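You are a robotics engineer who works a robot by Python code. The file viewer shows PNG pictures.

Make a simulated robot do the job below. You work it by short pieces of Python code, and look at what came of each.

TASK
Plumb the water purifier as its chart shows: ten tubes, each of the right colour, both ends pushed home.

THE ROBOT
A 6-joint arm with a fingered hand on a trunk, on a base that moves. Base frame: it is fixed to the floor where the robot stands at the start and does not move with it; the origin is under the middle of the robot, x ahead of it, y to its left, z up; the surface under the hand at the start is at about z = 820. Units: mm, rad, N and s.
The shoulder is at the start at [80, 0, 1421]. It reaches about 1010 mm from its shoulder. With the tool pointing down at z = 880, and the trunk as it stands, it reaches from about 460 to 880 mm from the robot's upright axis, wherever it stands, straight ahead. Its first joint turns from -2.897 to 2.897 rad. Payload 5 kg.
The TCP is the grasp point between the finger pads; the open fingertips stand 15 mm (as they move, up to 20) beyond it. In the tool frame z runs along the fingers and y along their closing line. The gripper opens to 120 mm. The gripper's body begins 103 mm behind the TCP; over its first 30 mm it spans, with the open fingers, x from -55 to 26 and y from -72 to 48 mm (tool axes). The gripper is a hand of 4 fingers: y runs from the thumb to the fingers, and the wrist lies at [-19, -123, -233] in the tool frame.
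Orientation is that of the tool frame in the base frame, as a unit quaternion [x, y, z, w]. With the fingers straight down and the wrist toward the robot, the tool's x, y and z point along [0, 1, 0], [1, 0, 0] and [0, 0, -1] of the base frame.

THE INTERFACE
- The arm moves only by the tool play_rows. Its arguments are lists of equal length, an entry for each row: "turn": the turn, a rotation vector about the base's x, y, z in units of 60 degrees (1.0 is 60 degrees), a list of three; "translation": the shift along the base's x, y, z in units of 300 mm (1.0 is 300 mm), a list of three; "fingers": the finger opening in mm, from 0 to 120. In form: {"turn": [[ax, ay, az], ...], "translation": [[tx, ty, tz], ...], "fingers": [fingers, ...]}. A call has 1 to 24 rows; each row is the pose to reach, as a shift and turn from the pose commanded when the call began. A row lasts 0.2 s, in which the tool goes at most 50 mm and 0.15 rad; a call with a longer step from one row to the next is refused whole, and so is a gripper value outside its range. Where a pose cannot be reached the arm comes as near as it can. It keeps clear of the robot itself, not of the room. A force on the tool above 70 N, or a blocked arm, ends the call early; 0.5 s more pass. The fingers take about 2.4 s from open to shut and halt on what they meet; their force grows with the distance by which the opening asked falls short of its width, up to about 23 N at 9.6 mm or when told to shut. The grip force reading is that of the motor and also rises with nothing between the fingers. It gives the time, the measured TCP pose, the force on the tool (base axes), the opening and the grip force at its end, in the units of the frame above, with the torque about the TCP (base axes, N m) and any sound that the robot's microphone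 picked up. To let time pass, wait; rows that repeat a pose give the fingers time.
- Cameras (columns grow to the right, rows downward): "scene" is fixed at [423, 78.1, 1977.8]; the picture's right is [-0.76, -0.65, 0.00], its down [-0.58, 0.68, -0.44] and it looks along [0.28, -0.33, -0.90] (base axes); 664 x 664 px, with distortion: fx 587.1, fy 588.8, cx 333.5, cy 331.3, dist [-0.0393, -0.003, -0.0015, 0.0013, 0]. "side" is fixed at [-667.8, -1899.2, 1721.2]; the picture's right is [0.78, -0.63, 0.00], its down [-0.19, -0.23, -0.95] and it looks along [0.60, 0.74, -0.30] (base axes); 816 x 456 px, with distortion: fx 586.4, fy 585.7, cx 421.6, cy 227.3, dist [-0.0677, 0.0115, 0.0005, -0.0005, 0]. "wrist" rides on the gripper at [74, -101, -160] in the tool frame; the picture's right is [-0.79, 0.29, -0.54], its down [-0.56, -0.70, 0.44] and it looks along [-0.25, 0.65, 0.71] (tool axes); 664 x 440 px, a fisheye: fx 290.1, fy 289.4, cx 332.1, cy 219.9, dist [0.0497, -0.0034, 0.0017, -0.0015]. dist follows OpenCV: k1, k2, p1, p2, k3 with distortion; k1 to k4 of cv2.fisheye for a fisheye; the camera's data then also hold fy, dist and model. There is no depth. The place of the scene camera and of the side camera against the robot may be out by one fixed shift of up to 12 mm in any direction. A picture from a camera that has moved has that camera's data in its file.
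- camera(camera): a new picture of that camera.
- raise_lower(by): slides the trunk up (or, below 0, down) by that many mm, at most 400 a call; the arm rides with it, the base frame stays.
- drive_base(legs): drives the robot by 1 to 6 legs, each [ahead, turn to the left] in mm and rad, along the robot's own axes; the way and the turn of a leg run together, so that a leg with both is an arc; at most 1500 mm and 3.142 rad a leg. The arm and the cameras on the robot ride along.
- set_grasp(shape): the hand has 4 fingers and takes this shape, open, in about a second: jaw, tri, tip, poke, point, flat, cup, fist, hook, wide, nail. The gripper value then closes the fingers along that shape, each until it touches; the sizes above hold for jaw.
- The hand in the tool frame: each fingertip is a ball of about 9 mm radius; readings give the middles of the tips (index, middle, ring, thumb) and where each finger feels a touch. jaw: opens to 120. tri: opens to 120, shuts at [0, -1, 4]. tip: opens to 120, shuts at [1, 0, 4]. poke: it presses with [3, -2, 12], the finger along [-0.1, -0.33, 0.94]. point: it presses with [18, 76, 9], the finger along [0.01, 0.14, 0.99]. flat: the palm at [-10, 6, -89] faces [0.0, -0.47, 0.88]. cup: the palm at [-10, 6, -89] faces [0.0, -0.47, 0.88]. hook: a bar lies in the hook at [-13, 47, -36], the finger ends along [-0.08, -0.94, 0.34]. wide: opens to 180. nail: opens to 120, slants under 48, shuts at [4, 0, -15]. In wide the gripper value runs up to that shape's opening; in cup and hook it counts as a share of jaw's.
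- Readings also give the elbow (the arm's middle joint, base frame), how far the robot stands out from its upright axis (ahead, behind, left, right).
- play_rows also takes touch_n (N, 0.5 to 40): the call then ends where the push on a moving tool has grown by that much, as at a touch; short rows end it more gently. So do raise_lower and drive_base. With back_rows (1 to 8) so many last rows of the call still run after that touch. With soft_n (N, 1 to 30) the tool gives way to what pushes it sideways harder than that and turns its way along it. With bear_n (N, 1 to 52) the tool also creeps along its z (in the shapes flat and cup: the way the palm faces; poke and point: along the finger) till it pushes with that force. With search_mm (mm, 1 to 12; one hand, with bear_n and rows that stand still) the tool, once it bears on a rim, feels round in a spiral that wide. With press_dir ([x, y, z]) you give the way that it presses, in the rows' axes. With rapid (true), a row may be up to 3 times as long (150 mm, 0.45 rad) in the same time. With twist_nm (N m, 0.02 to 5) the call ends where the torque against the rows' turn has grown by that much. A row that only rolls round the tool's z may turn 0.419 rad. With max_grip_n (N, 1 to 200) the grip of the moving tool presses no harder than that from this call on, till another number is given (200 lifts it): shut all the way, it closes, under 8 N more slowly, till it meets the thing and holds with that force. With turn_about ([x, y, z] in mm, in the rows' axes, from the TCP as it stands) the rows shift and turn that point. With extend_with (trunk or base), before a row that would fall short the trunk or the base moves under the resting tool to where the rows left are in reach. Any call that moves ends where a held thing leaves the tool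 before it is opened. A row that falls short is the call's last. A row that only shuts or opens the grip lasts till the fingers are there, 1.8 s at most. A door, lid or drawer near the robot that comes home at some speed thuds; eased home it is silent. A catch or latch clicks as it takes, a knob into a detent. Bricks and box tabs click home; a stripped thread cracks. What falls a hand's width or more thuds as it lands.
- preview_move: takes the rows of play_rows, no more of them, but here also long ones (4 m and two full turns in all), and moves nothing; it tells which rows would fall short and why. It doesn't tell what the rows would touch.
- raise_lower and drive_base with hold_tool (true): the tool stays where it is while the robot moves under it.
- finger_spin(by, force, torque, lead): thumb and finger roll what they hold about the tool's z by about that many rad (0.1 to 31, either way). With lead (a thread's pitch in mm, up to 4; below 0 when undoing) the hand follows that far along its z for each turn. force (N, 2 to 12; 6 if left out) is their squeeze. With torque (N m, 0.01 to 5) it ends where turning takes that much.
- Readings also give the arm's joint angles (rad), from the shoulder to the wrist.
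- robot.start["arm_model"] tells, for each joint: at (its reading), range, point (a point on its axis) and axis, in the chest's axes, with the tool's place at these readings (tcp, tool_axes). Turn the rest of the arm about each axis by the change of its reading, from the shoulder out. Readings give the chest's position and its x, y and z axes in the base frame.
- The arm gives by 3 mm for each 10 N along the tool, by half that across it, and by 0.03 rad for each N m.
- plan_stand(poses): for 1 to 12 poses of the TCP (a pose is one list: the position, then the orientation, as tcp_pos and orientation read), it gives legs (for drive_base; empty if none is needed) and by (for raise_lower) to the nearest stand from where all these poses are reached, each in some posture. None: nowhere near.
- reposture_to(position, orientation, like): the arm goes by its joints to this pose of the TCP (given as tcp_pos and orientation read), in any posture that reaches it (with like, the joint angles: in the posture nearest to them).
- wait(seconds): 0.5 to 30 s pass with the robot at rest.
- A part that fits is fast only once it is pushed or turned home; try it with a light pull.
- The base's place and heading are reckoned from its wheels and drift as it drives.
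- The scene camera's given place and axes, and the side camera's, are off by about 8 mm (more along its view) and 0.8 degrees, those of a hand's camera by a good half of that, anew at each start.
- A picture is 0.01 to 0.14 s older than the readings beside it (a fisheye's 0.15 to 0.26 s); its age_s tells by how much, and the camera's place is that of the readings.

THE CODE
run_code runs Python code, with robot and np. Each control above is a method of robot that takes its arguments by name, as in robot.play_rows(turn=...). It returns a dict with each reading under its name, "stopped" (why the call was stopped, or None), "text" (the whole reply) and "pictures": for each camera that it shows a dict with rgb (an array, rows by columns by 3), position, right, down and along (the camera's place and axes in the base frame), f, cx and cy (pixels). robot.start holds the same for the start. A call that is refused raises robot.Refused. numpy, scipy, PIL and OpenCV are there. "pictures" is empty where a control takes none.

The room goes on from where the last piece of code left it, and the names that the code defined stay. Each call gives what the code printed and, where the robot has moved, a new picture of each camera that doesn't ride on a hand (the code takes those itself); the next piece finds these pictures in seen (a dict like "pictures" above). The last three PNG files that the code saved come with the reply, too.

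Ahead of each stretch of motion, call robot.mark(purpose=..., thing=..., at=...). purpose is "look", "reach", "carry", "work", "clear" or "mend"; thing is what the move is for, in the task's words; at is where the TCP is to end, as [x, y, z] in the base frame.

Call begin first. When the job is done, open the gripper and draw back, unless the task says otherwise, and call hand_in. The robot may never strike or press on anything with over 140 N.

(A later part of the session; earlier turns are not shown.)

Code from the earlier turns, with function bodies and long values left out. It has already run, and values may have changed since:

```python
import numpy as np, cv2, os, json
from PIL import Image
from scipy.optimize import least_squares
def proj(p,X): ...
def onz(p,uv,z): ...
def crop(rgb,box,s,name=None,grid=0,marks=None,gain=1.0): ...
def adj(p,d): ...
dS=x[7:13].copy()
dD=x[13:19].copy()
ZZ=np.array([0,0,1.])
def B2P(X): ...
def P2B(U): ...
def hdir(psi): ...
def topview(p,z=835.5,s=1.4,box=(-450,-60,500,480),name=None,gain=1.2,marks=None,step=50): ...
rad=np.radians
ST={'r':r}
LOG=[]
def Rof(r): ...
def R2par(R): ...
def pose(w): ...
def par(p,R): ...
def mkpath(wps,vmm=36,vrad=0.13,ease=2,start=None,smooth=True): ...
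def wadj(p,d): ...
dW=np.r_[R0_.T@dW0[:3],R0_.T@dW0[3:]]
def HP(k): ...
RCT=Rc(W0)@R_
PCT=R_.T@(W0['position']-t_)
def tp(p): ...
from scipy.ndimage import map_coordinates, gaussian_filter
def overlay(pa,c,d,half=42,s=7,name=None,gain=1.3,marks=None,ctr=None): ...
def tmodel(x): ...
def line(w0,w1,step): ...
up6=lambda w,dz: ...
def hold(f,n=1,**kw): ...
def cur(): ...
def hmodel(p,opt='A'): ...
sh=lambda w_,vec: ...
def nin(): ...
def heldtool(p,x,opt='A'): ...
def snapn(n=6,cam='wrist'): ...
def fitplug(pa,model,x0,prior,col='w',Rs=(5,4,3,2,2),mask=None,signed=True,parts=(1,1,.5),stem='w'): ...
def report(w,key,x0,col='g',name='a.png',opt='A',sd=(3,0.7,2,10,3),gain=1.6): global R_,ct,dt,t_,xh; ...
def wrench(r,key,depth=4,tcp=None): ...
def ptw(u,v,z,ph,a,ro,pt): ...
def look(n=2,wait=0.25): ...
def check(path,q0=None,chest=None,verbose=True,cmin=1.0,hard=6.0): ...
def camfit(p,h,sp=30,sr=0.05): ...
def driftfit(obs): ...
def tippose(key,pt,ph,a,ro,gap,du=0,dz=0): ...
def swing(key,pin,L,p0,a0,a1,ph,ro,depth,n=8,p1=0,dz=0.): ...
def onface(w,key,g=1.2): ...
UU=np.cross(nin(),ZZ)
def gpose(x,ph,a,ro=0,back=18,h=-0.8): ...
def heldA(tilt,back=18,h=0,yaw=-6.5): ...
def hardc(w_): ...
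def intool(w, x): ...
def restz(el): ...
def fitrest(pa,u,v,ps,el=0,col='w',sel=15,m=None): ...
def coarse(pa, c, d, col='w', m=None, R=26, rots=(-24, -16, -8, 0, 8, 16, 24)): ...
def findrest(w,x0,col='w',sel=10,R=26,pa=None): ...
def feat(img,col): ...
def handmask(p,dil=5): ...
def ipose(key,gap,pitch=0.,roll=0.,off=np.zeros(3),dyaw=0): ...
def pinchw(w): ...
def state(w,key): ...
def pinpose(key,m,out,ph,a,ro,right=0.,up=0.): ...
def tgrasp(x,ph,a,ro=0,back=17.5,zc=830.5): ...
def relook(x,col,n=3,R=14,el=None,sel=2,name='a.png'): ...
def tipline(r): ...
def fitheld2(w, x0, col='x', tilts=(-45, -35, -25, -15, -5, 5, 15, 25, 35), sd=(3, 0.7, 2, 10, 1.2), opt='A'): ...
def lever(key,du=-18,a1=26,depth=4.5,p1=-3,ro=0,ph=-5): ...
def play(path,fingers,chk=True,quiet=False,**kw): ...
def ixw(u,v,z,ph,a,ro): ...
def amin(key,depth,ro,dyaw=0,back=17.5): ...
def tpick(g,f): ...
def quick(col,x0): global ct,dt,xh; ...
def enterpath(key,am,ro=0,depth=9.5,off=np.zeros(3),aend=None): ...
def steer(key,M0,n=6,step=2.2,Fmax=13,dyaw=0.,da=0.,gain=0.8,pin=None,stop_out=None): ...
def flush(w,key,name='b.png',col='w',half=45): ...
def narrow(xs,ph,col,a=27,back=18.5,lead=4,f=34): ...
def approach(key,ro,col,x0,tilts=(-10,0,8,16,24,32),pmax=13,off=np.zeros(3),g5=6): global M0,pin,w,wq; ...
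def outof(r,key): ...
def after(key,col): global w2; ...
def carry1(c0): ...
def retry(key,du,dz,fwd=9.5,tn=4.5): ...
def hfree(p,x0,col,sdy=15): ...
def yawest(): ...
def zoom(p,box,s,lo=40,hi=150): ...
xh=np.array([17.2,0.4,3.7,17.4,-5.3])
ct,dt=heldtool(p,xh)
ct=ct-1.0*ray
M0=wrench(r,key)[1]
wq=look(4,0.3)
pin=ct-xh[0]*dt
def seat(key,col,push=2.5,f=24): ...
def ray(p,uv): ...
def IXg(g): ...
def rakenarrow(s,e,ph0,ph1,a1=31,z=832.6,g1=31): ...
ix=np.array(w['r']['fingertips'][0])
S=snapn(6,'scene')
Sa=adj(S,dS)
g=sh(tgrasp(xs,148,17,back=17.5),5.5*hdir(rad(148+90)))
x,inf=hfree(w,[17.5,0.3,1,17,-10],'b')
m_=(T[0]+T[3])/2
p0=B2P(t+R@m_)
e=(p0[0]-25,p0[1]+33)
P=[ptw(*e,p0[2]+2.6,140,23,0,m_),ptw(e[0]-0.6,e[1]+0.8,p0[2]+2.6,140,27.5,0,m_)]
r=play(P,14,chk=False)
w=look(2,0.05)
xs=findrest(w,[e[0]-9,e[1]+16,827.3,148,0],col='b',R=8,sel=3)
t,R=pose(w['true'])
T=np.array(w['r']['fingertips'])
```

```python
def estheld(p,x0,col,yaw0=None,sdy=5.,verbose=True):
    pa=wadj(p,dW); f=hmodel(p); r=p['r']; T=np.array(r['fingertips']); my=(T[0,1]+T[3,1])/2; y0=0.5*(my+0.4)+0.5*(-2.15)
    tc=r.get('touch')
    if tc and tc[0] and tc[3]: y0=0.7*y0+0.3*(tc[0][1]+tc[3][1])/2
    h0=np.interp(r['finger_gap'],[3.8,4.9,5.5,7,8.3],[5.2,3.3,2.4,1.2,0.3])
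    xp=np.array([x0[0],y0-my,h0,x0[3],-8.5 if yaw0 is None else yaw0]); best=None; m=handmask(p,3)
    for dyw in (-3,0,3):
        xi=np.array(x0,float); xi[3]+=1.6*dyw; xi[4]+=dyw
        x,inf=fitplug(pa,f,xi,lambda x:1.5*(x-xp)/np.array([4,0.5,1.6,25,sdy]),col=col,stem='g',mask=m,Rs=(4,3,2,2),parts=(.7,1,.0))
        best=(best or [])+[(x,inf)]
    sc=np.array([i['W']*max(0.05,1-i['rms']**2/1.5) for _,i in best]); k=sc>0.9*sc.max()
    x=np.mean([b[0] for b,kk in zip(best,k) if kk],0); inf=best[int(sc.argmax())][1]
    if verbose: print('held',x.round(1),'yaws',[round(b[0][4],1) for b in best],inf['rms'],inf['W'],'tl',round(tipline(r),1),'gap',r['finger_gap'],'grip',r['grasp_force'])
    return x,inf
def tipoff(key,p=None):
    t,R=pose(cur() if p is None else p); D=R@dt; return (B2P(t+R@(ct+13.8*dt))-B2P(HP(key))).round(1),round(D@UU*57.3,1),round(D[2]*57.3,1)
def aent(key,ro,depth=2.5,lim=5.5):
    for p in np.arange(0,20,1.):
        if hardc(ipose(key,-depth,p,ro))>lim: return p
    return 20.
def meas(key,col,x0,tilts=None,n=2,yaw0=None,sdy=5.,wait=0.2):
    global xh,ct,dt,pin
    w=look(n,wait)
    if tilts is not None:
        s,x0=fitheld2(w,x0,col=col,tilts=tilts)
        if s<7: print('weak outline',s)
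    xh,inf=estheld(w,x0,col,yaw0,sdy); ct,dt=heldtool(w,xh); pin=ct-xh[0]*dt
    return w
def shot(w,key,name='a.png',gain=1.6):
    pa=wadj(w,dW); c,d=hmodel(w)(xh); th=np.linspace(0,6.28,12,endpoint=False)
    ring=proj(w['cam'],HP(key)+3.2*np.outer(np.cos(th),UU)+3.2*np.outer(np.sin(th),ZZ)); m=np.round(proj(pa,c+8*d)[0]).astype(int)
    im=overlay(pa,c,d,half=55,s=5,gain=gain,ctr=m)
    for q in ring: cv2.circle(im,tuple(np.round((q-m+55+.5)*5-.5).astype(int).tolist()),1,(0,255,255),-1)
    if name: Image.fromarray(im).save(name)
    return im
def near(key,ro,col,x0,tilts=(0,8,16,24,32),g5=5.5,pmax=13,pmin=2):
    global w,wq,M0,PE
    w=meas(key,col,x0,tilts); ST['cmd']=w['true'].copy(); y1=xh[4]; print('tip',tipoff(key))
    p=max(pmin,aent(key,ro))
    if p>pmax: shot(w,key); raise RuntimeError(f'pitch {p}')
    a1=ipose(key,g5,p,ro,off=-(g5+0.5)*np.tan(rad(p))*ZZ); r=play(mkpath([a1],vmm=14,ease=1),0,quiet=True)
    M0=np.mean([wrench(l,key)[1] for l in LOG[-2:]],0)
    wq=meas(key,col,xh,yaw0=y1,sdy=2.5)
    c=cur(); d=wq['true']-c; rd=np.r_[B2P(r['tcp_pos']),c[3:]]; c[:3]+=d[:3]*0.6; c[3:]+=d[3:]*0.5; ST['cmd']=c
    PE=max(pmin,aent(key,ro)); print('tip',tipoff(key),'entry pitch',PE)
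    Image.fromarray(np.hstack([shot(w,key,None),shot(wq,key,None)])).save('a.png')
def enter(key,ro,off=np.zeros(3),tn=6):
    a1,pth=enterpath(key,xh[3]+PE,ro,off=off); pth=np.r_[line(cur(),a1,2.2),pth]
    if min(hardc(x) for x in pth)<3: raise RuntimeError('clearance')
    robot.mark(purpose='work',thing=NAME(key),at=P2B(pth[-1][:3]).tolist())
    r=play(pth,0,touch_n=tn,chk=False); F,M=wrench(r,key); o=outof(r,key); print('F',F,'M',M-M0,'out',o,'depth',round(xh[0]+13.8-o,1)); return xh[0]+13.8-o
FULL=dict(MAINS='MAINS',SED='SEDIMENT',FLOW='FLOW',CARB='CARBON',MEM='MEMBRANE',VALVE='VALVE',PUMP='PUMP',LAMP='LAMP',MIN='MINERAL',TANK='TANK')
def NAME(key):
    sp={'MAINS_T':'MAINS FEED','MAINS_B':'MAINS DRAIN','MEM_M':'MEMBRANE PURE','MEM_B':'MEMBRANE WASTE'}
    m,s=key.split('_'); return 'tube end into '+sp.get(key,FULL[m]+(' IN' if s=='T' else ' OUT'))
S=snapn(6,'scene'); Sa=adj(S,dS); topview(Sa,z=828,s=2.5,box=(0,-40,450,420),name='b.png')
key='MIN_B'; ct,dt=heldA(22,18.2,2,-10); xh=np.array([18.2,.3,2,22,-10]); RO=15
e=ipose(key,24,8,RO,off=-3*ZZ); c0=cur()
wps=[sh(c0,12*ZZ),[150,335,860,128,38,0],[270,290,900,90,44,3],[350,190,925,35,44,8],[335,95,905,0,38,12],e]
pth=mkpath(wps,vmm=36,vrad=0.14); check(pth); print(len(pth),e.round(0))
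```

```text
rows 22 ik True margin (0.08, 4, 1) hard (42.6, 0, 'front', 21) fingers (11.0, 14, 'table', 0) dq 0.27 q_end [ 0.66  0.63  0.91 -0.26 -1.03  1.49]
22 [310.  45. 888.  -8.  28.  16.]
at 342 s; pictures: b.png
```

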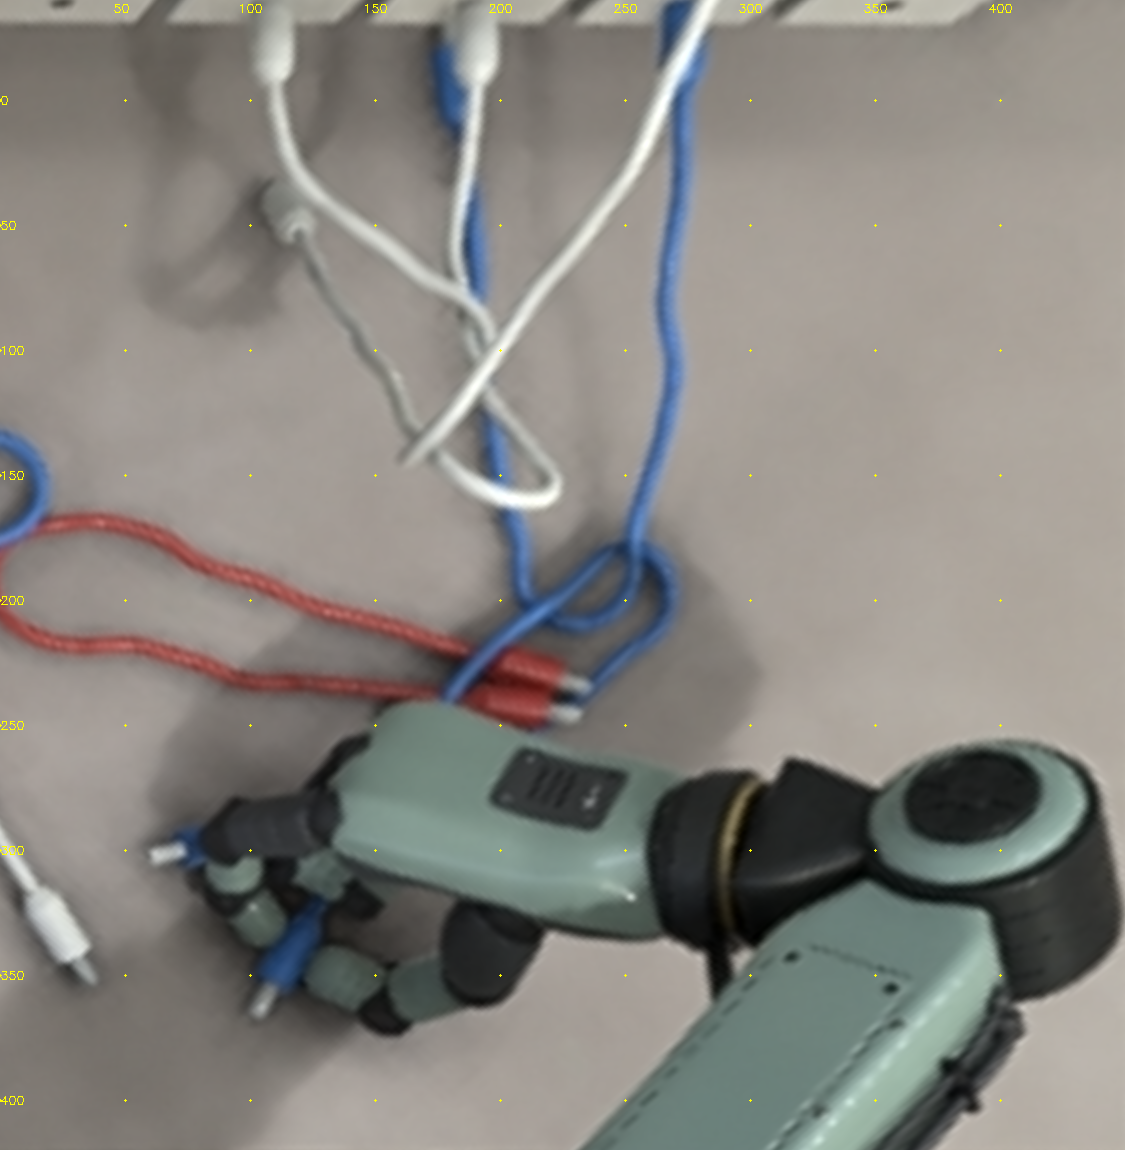

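```python
ST['cmd']=w['true'].copy(); c0=cur()
r=play(line(c0,up6(c0,-5),1.4),14,touch_n=2.5,chk=False)
r=hold(0,1,bear_n=3,press_dir=[0,0,-1],max_grip_n=200); ST['cmd']=None
if not r.get('touch') or r['finger_gap']<3: raise RuntimeError('no plug')
c0=cur(); wps=[sh(c0,14*ZZ),[150,335,865,128,32,0],[270,290,910,90,42,3],[350,190,935,35,44,8],[335,95,905,0,38,12],e]
robot.mark(purpose='carry',thing='blue tube, first end to MINERAL OUT',at=P2B(e[:3]).tolist())
r=play(mkpath(wps,vmm=36,vrad=0.14),0,quiet=True)
near('MIN_B',RO,'b',[18.2,.3,2,20,-9])
```

```text
t343.0 at [113.  339.9 815.1 140.1  27.1  -0.3] F [-0.6 -0.6  1.2] gap 12.3 grip 0.0 tips [5.0, 14.4, -16.0] [3.9, -18.8, -17.2] touch [[4.5, 5.7, -14.2], None, None, [4.1, -9.0, -13.5]] STOP stopped in row 2: the force on the tool changed by as much as was asked; the commanded pose now lies on the ro {'stops so far': '1, the hardest at 90 N'}
t343.9 at [112.8 340.  815.3 140.1  27.   -0.2] F [-0.2 -1.4  3.2] gap 8.4 grip 23.2 tips [9.2, 12.3, -15.6] [3.5, -14.4, -17.3] touch [[7.0, 5.6, -14.5], None, None, [6.0, -6.9, -12.9]] {'stops so far': '1, the hardest at 90 N'}
t348.9 at [310.8  44.4 888.7  -8.5  27.7  16.2] F [-0.   0.5  0.4] gap 5.5 grip 9.4 tips [9.4, 10.8, -15.5] [2.2, -14.9, -16.1] touch [[5.4, 6.1, -12.5], None, None, [5.1, -8.5, -10.9]] {'stops so far': '1, the hardest at 90 N'}
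true [310.1  44.8 888.7  -8.3  27.8  16.1] cmd [310.2  45.1 888.4  -8.3  27.5  16.1] holes 1
held [16.7  0.4  2.7 20.2 -9.5] yaws [np.float64(-9.5), np.float64(-9.5), np.float64(-9.5)] 0.5 73.0 tl 15.7 gap 5.5 grip 9.4
tip (array([ 1.2, 23.7, -1.9]), np.float64(1.0), np.float64(9.8))
t349.9 at [309.3  30.1 891.4  -8.1  24.   15.9] F [-0.1  0.6  0.1] gap 6.7 grip 11.6 tips [5.0, 12.4, -14.9] [2.2, -14.9, -16.1] touch [[3.0, 6.2, -11.6], None, None, [3.5, -7.8, -12.5]] {'stops so far': '1, the hardest at 90 N'}
true [308.   32.  889.6  -7.8  24.   15.9] cmd [309.3  27.9 891.8  -8.4  23.9  15.7] holes 0
held [17.  -0.2  3.2 18.6 -8.9] yaws [np.float64(-8.9), np.float64(-8.9), np.float64(-8.9)] 0.48 72.0 tl 5.9 gap 6.7 grip 11.6
tip (array([-0.8,  9.5, -2.8]), np.float64(0.8), np.float64(7.5)) entry pitch 8.0
at 350 s; pictures: scene, side, a.png
```

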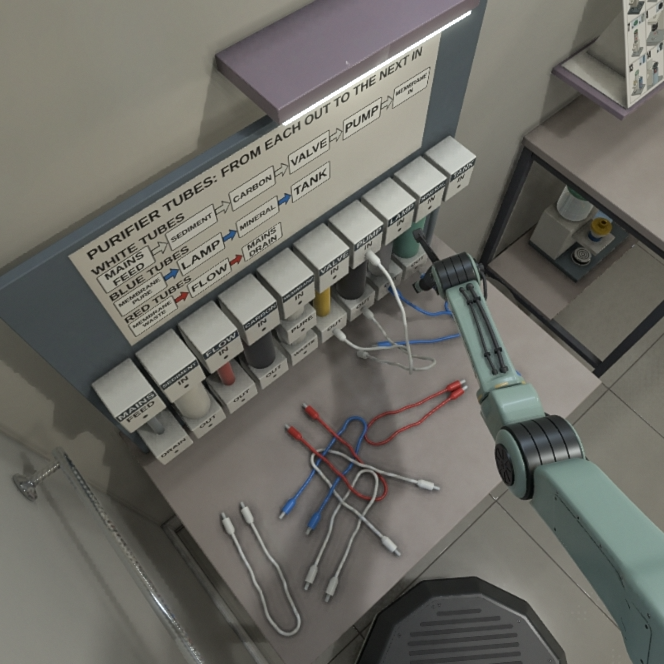

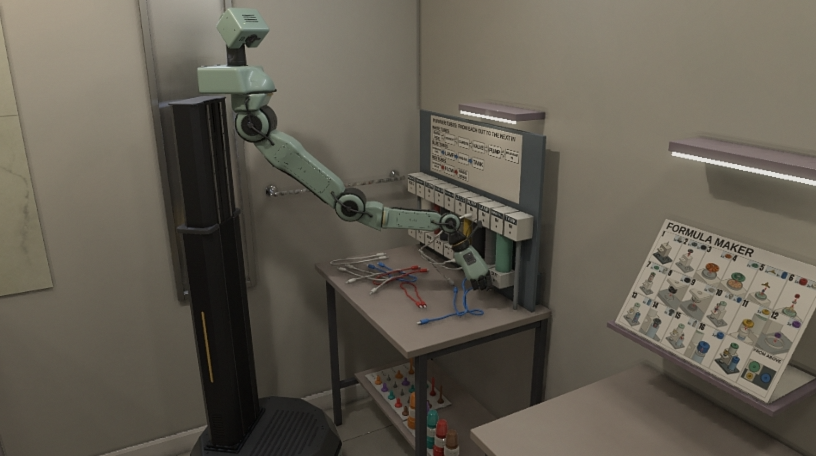

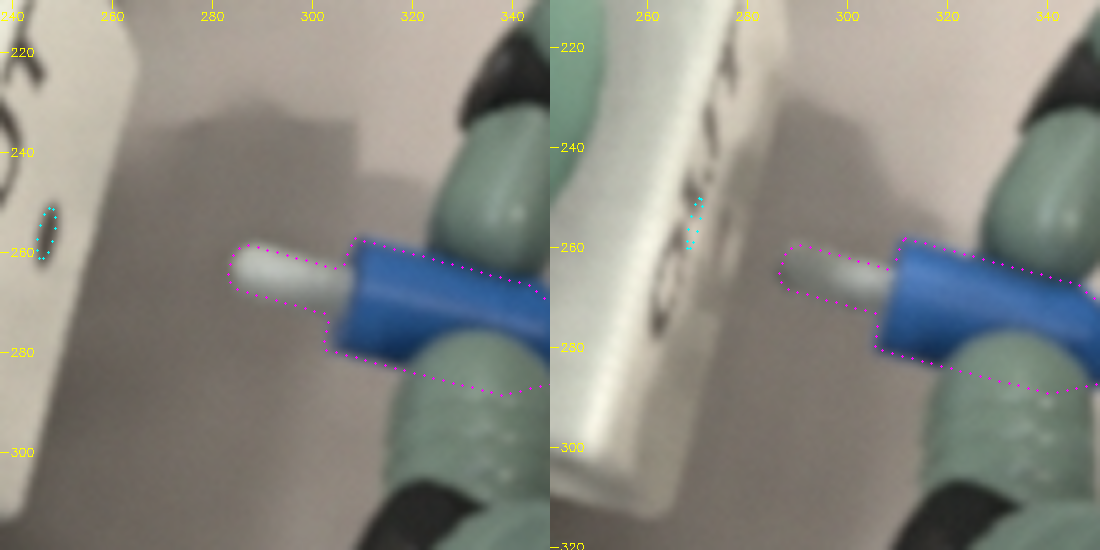

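```python
def camat(p,w_):
    t,R=pose(w_); q=dict(p); M=RCT@R.T; q['right'],q['down'],q['along']=M; q['position']=t+R@PCT; q['r']=p['r']; return wadj(q,dW)
cm=np.array([309.3,27.9,891.8,-8.4,23.9,15.7]); print('pic pose',par(*tp(wq)).round(1),'first',par(*tp(w)).round(1),w['true'].round(1))
q=camat(wq,cm); th=np.linspace(0,6.28,16,endpoint=False); RG=HP(key)+3.2*np.outer(np.cos(th),UU)+3.2*np.outer(np.sin(th),ZZ)
box=(255,235,315,285); s=12; A=zoom(wq,box,s,lo=50,hi=170); B=A.copy()
for cam_,colr in ((q,(0,255,255)),(wadj(wq,dW),(255,0,0))):
    print(proj(cam_,HP(key)))
    for k in proj(cam_,RG): cv2.circle(B,tuple(np.round((k-box[:2]+.5)*s-.5).astype(int).tolist()),2,colr,-1)
Image.fromarray(np.hstack([A,B])).save('a.png')
```

```text
pic pose [309.8  30.6 888.9  -7.8  24.2  15.9] first [312.   45.3 887.6  -8.4  27.8  16.1] [310.1  44.8 888.7  -8.3  27.8  16.1]
[[275.67 260.2 ]]
[[270.77 258.32]]
at 350 s; pictures: a.png
```

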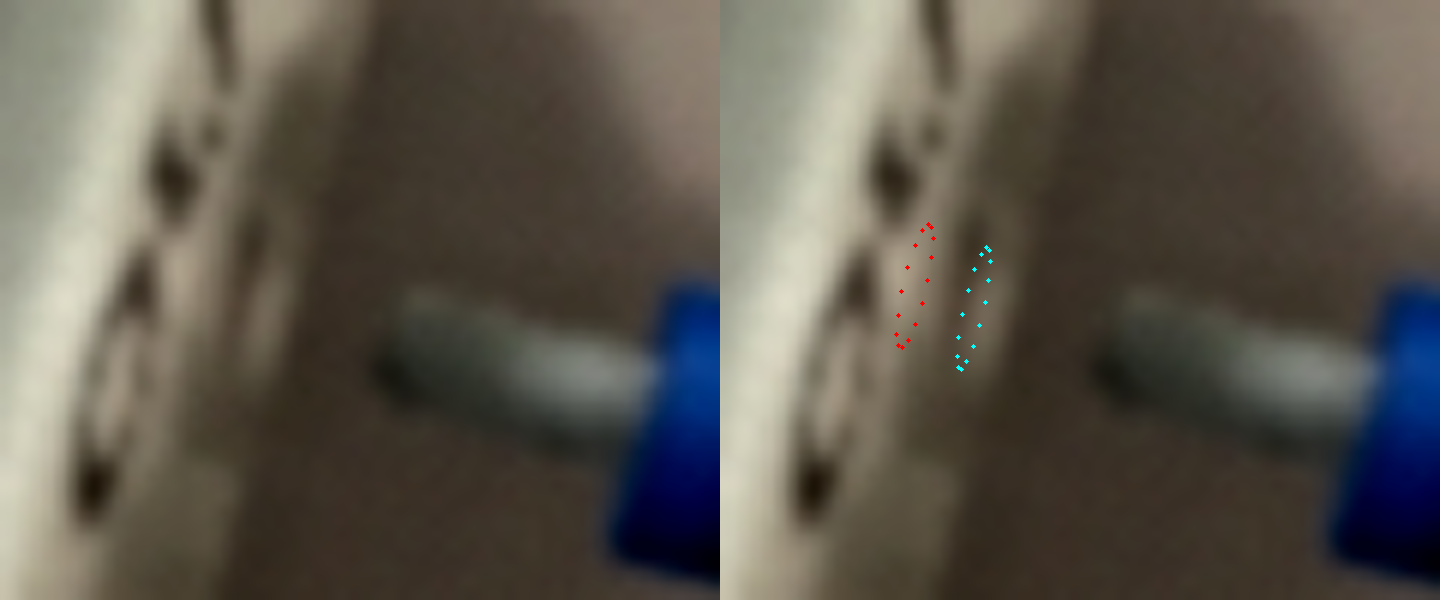

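```python
def slit(p,q,key,R=4.5):
    g=p['rgb'].mean(2); th=np.linspace(0,6.28,16,endpoint=False); c=proj(q,HP(key))[0]
    rg=lambda r:proj(q,HP(key)+r*np.outer(np.cos(th),UU)+r*np.outer(np.sin(th),ZZ))-c
    I=np.r_[rg(0.8),rg(2.)]; O=rg(3.2); n=O/np.linalg.norm(O,axis=1)[:,None]
    U_,s_,V_=np.linalg.svd(O); mn=V_[1]; mj=V_[0]; O=O+2.2*np.outer(np.sign(O@mn)*np.minimum(1,abs(O@mn)/abs(O@mn).max()*2),mn)+2.5*np.outer((O@mj)/abs(O@mj).max(),mj)
    a=np.arange(-R,R+.01,.25); D=np.stack(np.meshgrid(a,a),-1).reshape(-1,2); f=lambda X:map_coordinates(g,[(c+D[:,None]+X)[...,1],(c+D[:,None]+X)[...,0]],order=1)
    o=f(O); sc=(0.5*o.mean(1)+0.5*np.percentile(o,25,axis=1))/f(I).mean(1)-1-0.002*(D**2).sum(1); j=sc.argmax(); return c+D[j],round(float(sc[j]),2),D[j]
def posefix(p,w0,key,px,sp=0.9):
    def f(e):
        return np.r_[(proj(camat(p,w0+e),HP(key))[0]-px)/0.5,e/[sp,sp,sp,.2,.2,.2]]
    return w0+least_squares(f,np.zeros(6)).x
rd=np.r_[B2P(wq['r']['tcp_pos']),R2par(Rof(wq['r']))]; w0=(1.5*cm+rd+par(*tp(wq)))/3.5
print(w0.round(1),slit(wq,camat(wq,cm),key))
c=posefix(wq,w0,key,np.array([275.1,257.4])); ST['cmd']=c; print(c.round(1),tipoff(key))
d=enter(key,RO); after(key,'b')
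```

```text
[309.4  29.3 890.9  -8.2  24.   15.8] (array([274.67, 257.45]), 0.1, array([-1.  , -2.75]))
[308.2  28.6 890.7  -8.1  24.   15.8] (array([-1.1,  7.7, -2.7]), np.float64(0.8), np.float64(7.6))
t353.6 at [309.7  16.7 895.6  -7.9  27.1  16.1] F [-0.4  1.3 -0.8] gap 6.6 grip 22.9 tips [5.5, 11.8, -15.3] [2.2, -14.9, -16.1] touch [[3.3, 5.7, -11.7], None, None, [3.7, -10.0, -12.4]] STOP stopped in row 16: the force on the tool changed by as much as was asked; the commanded pose now lies on the r {'stops so far': '1, the hardest at 90 N'}
F [-1.3  0.4 -0.8] M [-11.5 -30.5  23. ] out 27.5 depth 3.3
true [308.5  18.8 895.   -7.7  26.8  16. ] cmd [309.7  16.7 895.6  -7.9  27.1  16.1] holes 0
pinch-hole (right,out,up) [-0.6 29.5  0.9] tipline 7.0
at 354 s; pictures: scene, side, b.png
```

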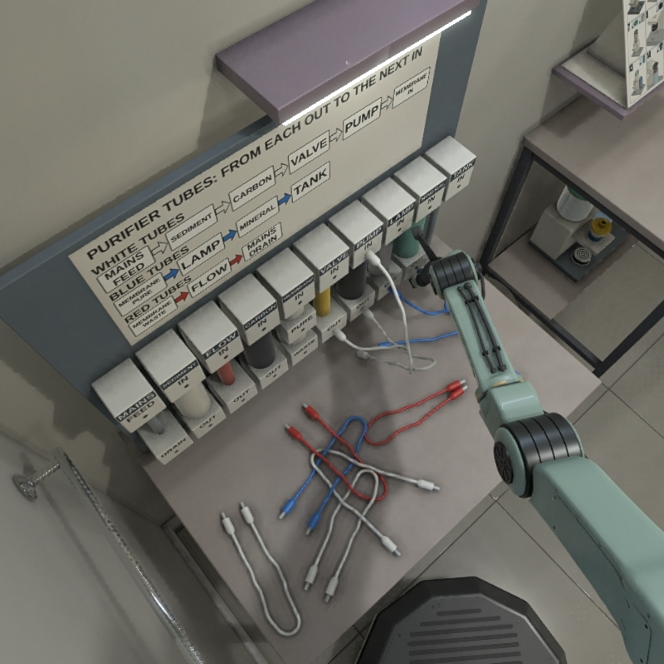

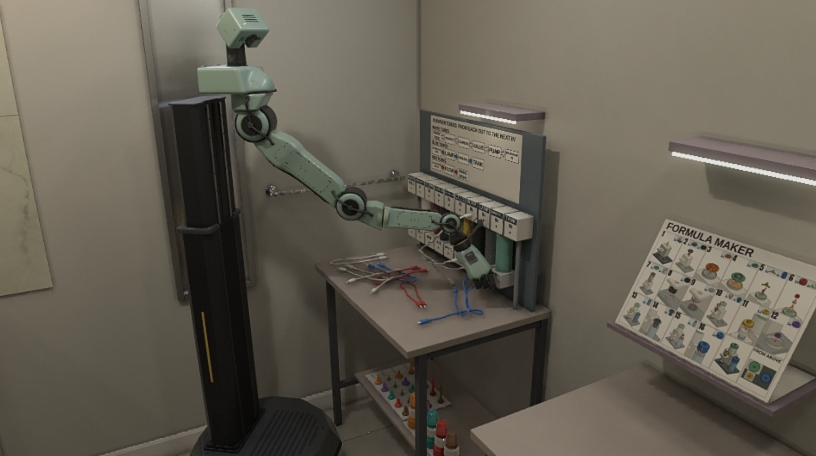

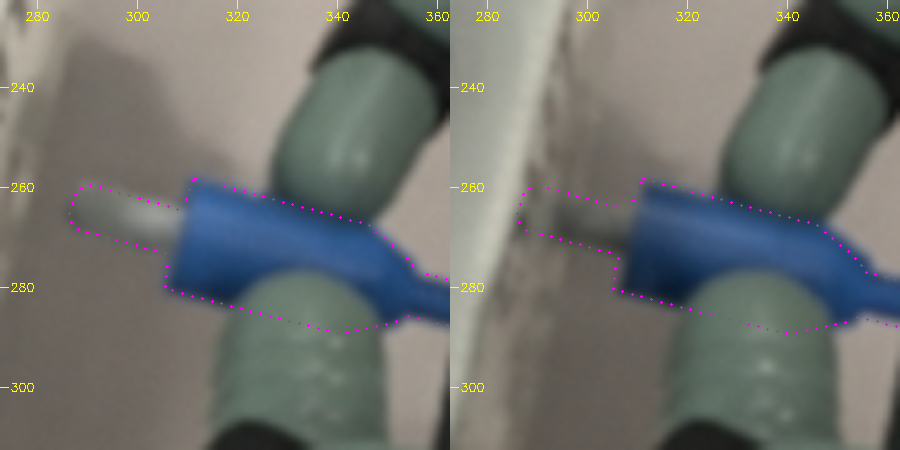

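```python
r=steer(key,M0,n=8,step=2.6,Fmax=17,da=2.5,pin=pin,stop_out=16.5)
```

```text
t354.1 du 0.3 dz -0.4 s 2.6 -> F [-5.4  2.9 -0.7] M [ 38.5  -8.5 -26. ] out 26.4 gap 6.6 grip 23.4 tl 9 
t354.5 du -0.3 dz -0.1 s 2.6 -> F [-9.2  2.2 -1.2] M [  2.5  28.5 -24. ] out 26.5 gap 6.6 grip 22.9 tl 7 
t355.0 du -0.3 dz 0.4 s 2.6 -> F [-9.3  2.5  0.2] M [17.5 47.5 -5. ] out 23.7 gap 6.8 grip 23.4 tl 9 
t355.6 du -0.1 dz 0.6 s 2.6 -> F [-12.2   2.6   0.6] M [ 32.5  29.5 -33. ] out 23.9 gap 6.9 grip 22.7 tl 10 
t356.1 du -0.4 dz 0.4 s 2.4 -> F [-14.5   3.1   0.8] M [43.5 50.5 -7. ] out 21.5 gap 6.9 grip 22.8 tl 13 
t356.6 du -0.1 dz 0.7 s 1.2 -> F [-16.    3.8   0.6] M [ 39.5  -7.5 -78. ] out 22.4 gap 6.9 grip 22.8 tl 14 
t357.1 du -1.0 dz -0.1 s 0.5 -> F [-16.1   1.3   0.6] M [ 39.5   5.5 -83. ] out 21.9 gap 7.0 grip 23.0 tl 14 
t357.4 du -1.0 dz 0.1 s 0.4 -> F [-15.8   1.1   0.4] M [ 24.5  48.5 -47. ] out 21.7 gap 6.9 grip 23.2 tl 14
at 357 s; pictures: scene, side
```

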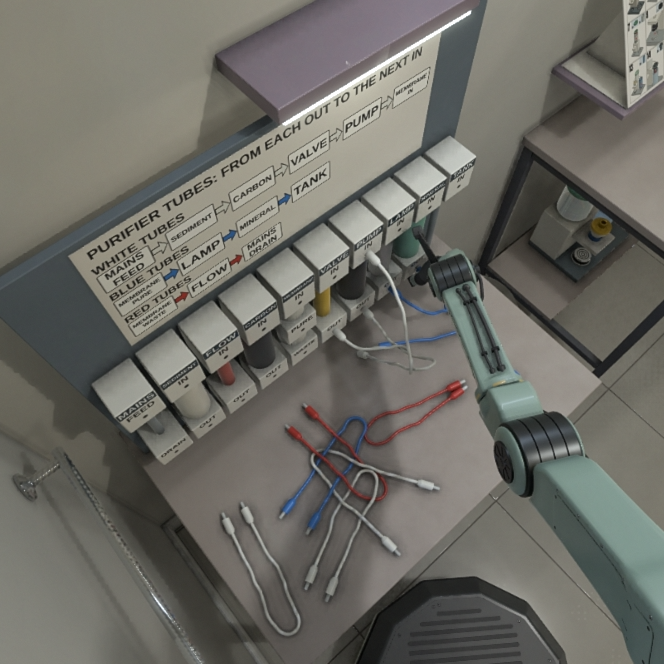

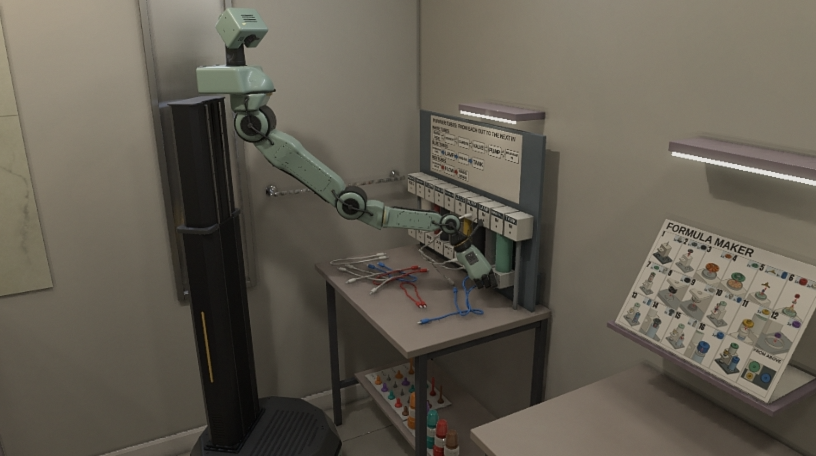

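```python
w=look(3,0); state(w,key); print(cur().round(1),hardc(w['true']),w['r']['fingertips'],w['r']['touch'])
flush(w,key,col='b',half=50); x,inf=hfree(w,[16,0.3,2,28,-9],'b')
Image.fromarray(w['rgb'].astype(np.uint8)).resize((1328,880),Image.LANCZOS).save('a.png')
```

```text
true [309.5  10.4 896.9  -8.4  29.7  16.2] cmd [306.9   1.2 897.3  -7.9  29.6  16.1] holes 0
pinch-hole (right,out,up) [ 0.1 23.6  2. ] tipline 14.5
[306.9   1.2 897.3  -7.9  29.6  16.1] 14.64410214054659 [[5.5, 11.7, -15.2], [-10.6, -1.7, -68.6], [-33.1, -5.1, -78.5], [-1.2, -14.3, -17.0]] [[2.4, 5.8, -11.9], None, None, [1.6, -8.0, -12.2]]
MIN_B shoulder stands out by 6.9 [-0.2  6.9 -0.1  0.   0. ] 0.56 40.0
[ 14.7   0.4   2.7  27.  -11.3] 0.55 59.0 [0.2 0.4 0.7 3.6 2.2]
at 357 s; pictures: b.png, a.png
```

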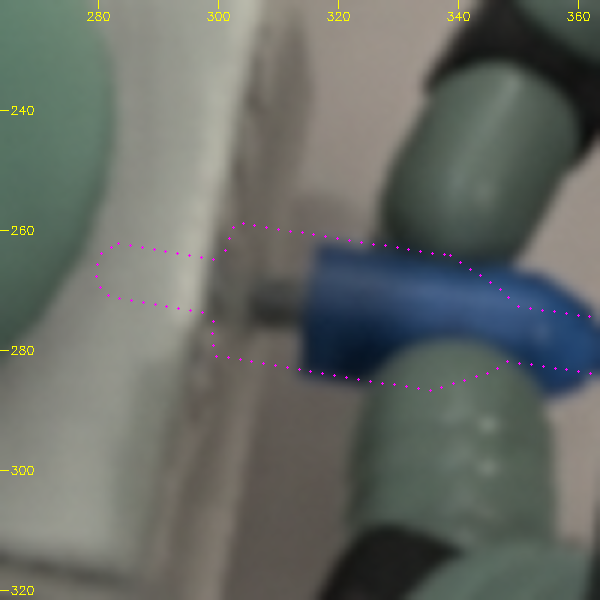

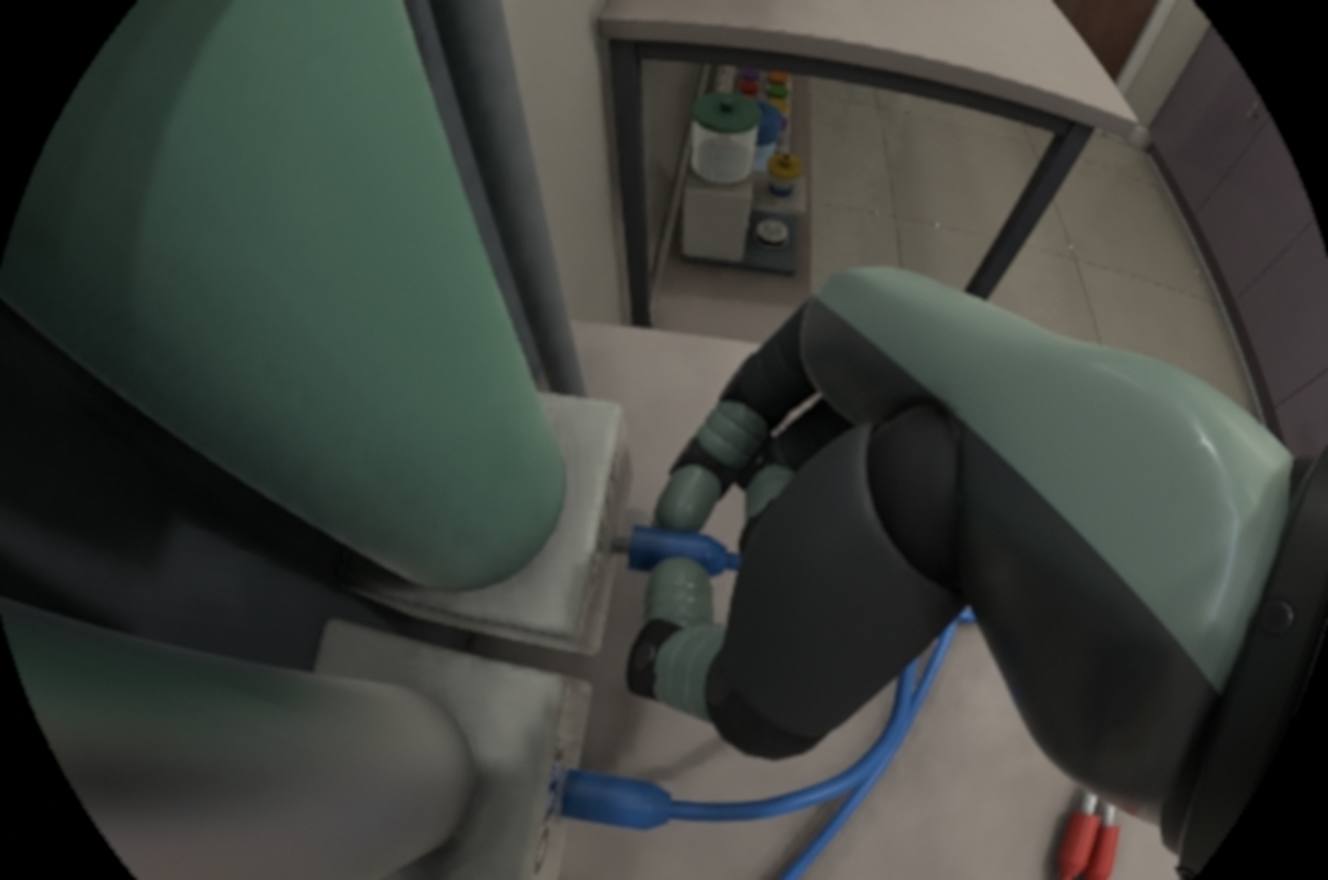

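```python
c0=cur(); p_,R0=pose(c0); P=p_+R0@pin
nx=ptw(*B2P(P-2.0*nin()-1.6*UU+0.4*ZZ),c0[3]-1.5,c0[4],c0[5],pin)
r=play([nx],0,chk=False); print(wrench(r,key)[0],wrench(r,key)[1]-M0,outof(r,key))
r=steer(key,M0,n=5,step=2.2,Fmax=18,pin=pin,stop_out=14.5,gain=0.9)
```

```text
t357.9 at [309.5   7.4 898.5  -9.7  30.1  16.1] F [ 1.5 12.6  1. ] gap 7.0 grip 23.0 tips [5.5, 11.7, -15.2] [-1.2, -14.3, -17.0] touch [[3.3, 6.5, -12.3], None, None, [0.8, -7.9, -12.9]] {'stops so far': '1, the hardest at 90 N'}
[-12.6  -1.6   1. ] [17.5 69.5 45. ] 20.8
t358.2 du 0.6 dz 1.0 s 2.2 -> F [-14.3  -1.1  -1.3] M [ -1.5 -30.5  23. ] out 20.5 gap 6.9 grip 23.0 tl 14 
t358.7 du 0.3 dz -0.5 s 1.8 -> F [-17.2  -0.6  -0.1] M [15.5 34.5 29. ] out 20.0 gap 7.0 grip 22.9 tl 14 
t358.9 du 0.4 dz 0.5 s 0.4 -> F [-17.7  -0.9   0.5] M [  5.5  38.5 -16. ] out 19.7 gap 7.0 grip 22.9 tl 14 
t359.3 du -0.2 dz 0.6 s 0.2 -> F [-18.4  -1.7   0.9] M [ 2.5 85.5 32. ] out 19.5 gap 7.0 grip 22.9 tl 14 
t359.8 du 0.4 dz 1.2 s 0.0 -> F [-12.5  -0.7  -0.5] M [ 13.5  37.5 -71. ] out 14.8 gap 6.7 grip 23.1 tl 14 snap
at 360 s; pictures: scene, side
```

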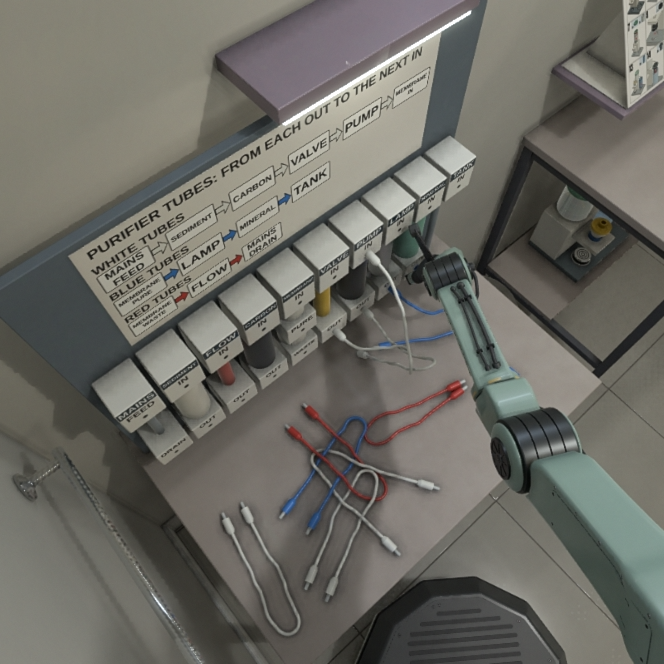

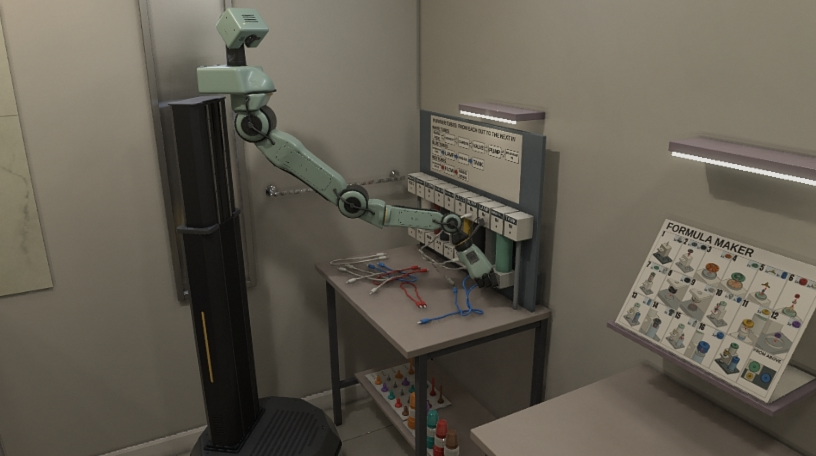

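```python
r=seat(key,'b')
w=look(3); flush(w,key,col='b'); Image.fromarray(w['rgb'].astype(np.uint8)).resize((1328,880),Image.LANCZOS).save('a.png')
Sd=snapn(12,'side'); Image.fromarray(crop(Sd['rgb'],(380,230,520,340),8,gain=1.5)).save('c.png')
```

```text
t360.2 at [309.2   1.5 899.8 -10.   29.7  16.2] F [ 0.4 12.4 -2.3] gap 6.6 grip 22.8 tips [5.5, 11.7, -15.2] [-1.2, -14.3, -17.0] touch [[2.7, 6.5, -11.3], None, None, [1.4, -7.1, -12.7]] {'stops so far': '1, the hardest at 90 N'}
t361.0 at [307.9   3.9 899.6  -9.6  30.1  16.3] F [ 1.6 -2.8 -3.1] gap 5.3 grip 23.2 tips [5.0, 12.0, -13.3] [-0.2, -14.1, -15.8] touch [[2.9, 7.1, -11.1], None, None, [2.6, -6.7, -12.3]] {'stops so far': '1, the hardest at 90 N'}
t361.8 at [308.5   4.7 902.5  -9.7  30.1  16.1] F [ 0.2 -0.7  0.3] gap 26.2 grip 0.0 tips [4.3, 22.7, -14.4] [2.6, -22.7, -16.0] {'stops so far': '1, the hardest at 90 N'}
t362.5 at [308.6   4.9 902.   -9.7  30.   16.2] F [ 0.5 -0.8  0.7] mean [-0.7  0.2  1. ] gap 25.0 grip 0.0 tips [4.3, 22.7, -14.4] [2.6, -22.7, -16.0] {'stops so far': '1, the hardest at 90 N'}
MIN_B pushed -12.4 pulled 2.8 out at pull 16.3
true [307.3   7.4 900.4  -9.6  30.   16.2] cmd [307.2   6.  900.4  -9.4  29.6  16.1] holes 0
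MIN_B shoulder stands out by 2.6 [-0.5  2.6 -0.4 -0.4  0.8] 0.6 72.0
at 363 s; pictures: scene, side, b.png, a.png, c.png
```

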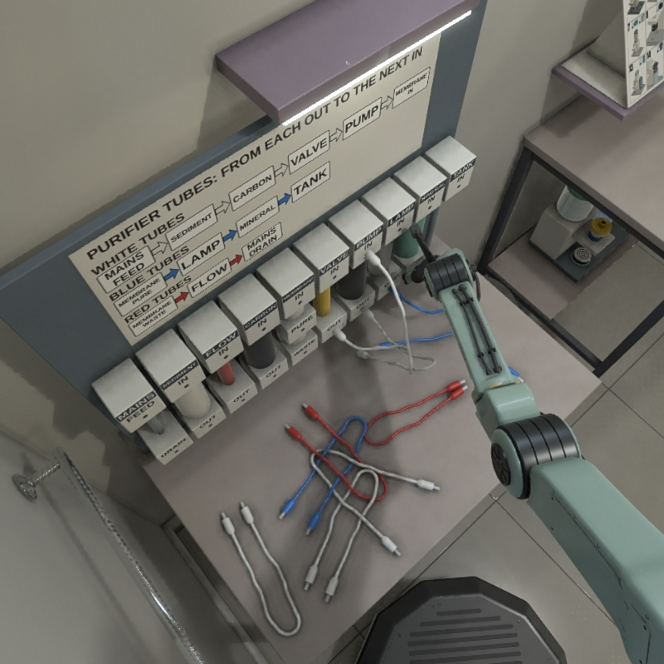

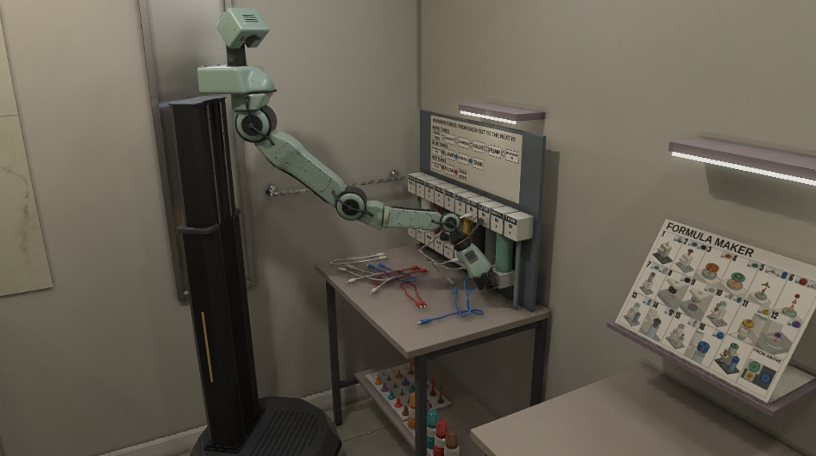

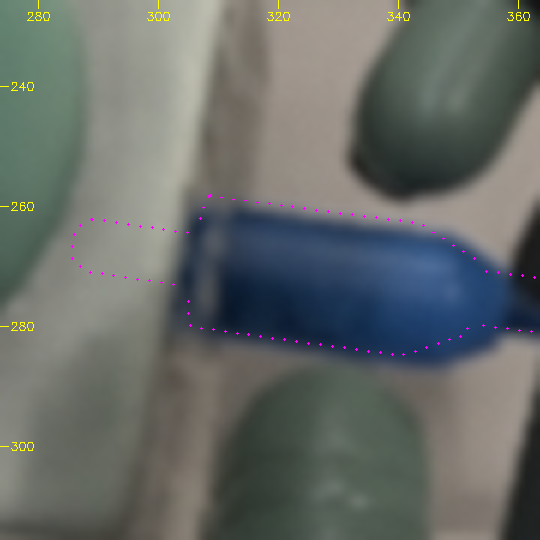

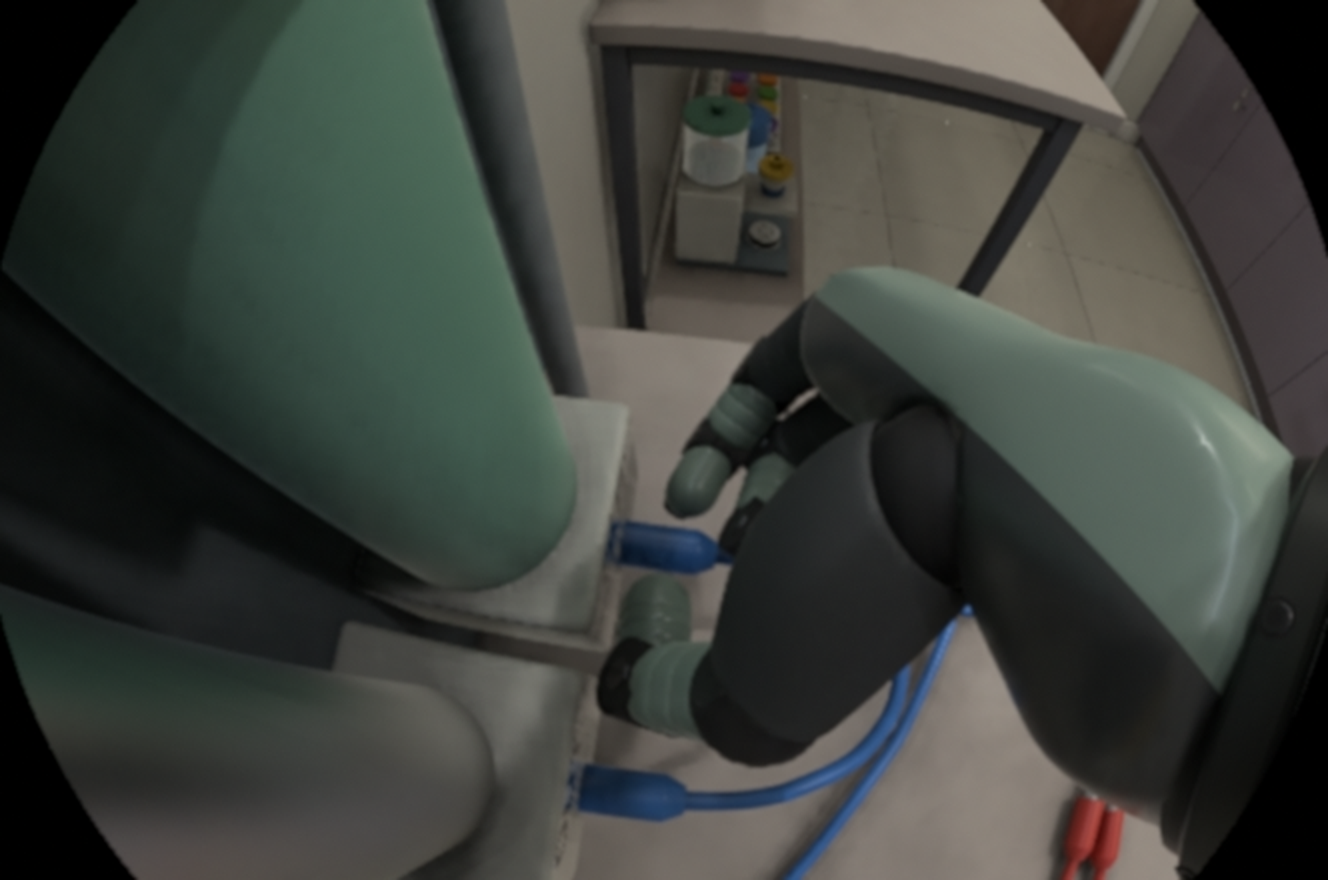

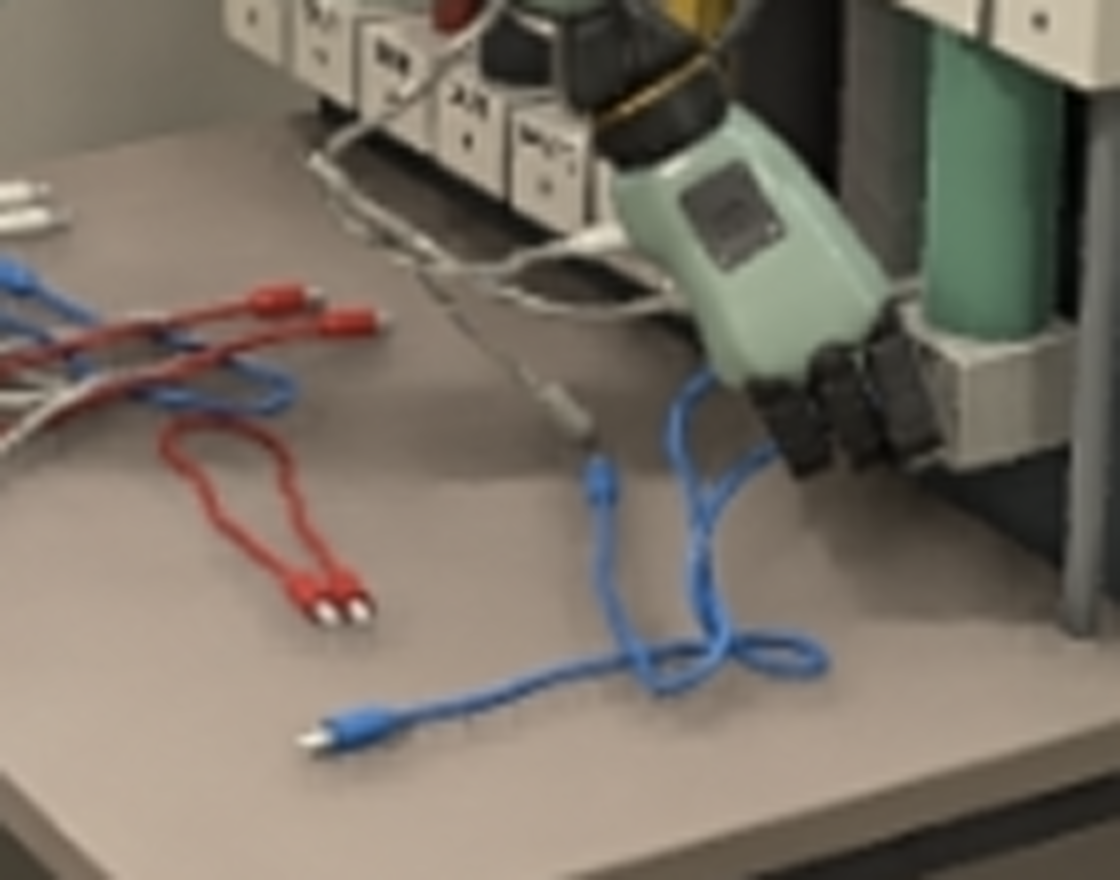

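```python
flush(w,'LAMP_B',col='b',name=None)
S=snapn(8,'scene'); Sa=adj(S,dS); topview(Sa,z=828,s=2.5,box=(0,-40,460,420),name='a.png')
Sda=adj(Sd,dD)
for nm,px in dict(P1tip=(300,740),P1sh=(330,733),P1rear=(405,716),B2sh=(600,460),B2rear=(600,505),B2mid=(612,600),B2apex=(665,690),B1apex=(825,665),B1mid=(640,657),W2tip=(592,447)).items():
    q=np.array(px)/8+[380,230]-0.5; print(nm,B2P(onz(Sda,q,826))[0].round(0))
```

```text
LAMP_B shoulder stands out by 3.1 [-0.4  3.1 -0.2  0.7  0.5] 0.56 87.0
P1tip [320. 309. 826.]
P1sh [321. 295. 826.]
P1rear [323. 260. 826.]
B2sh [139.  45. 826.]
B2rear [183.  73. 826.]
B2mid [271. 123. 826.]
B2apex [356. 151. 826.]
B1apex [370.  78. 826.]
B1mid [325. 143. 826.]
W2tip [125.  41. 826.]
at 363 s; pictures: a.png
```

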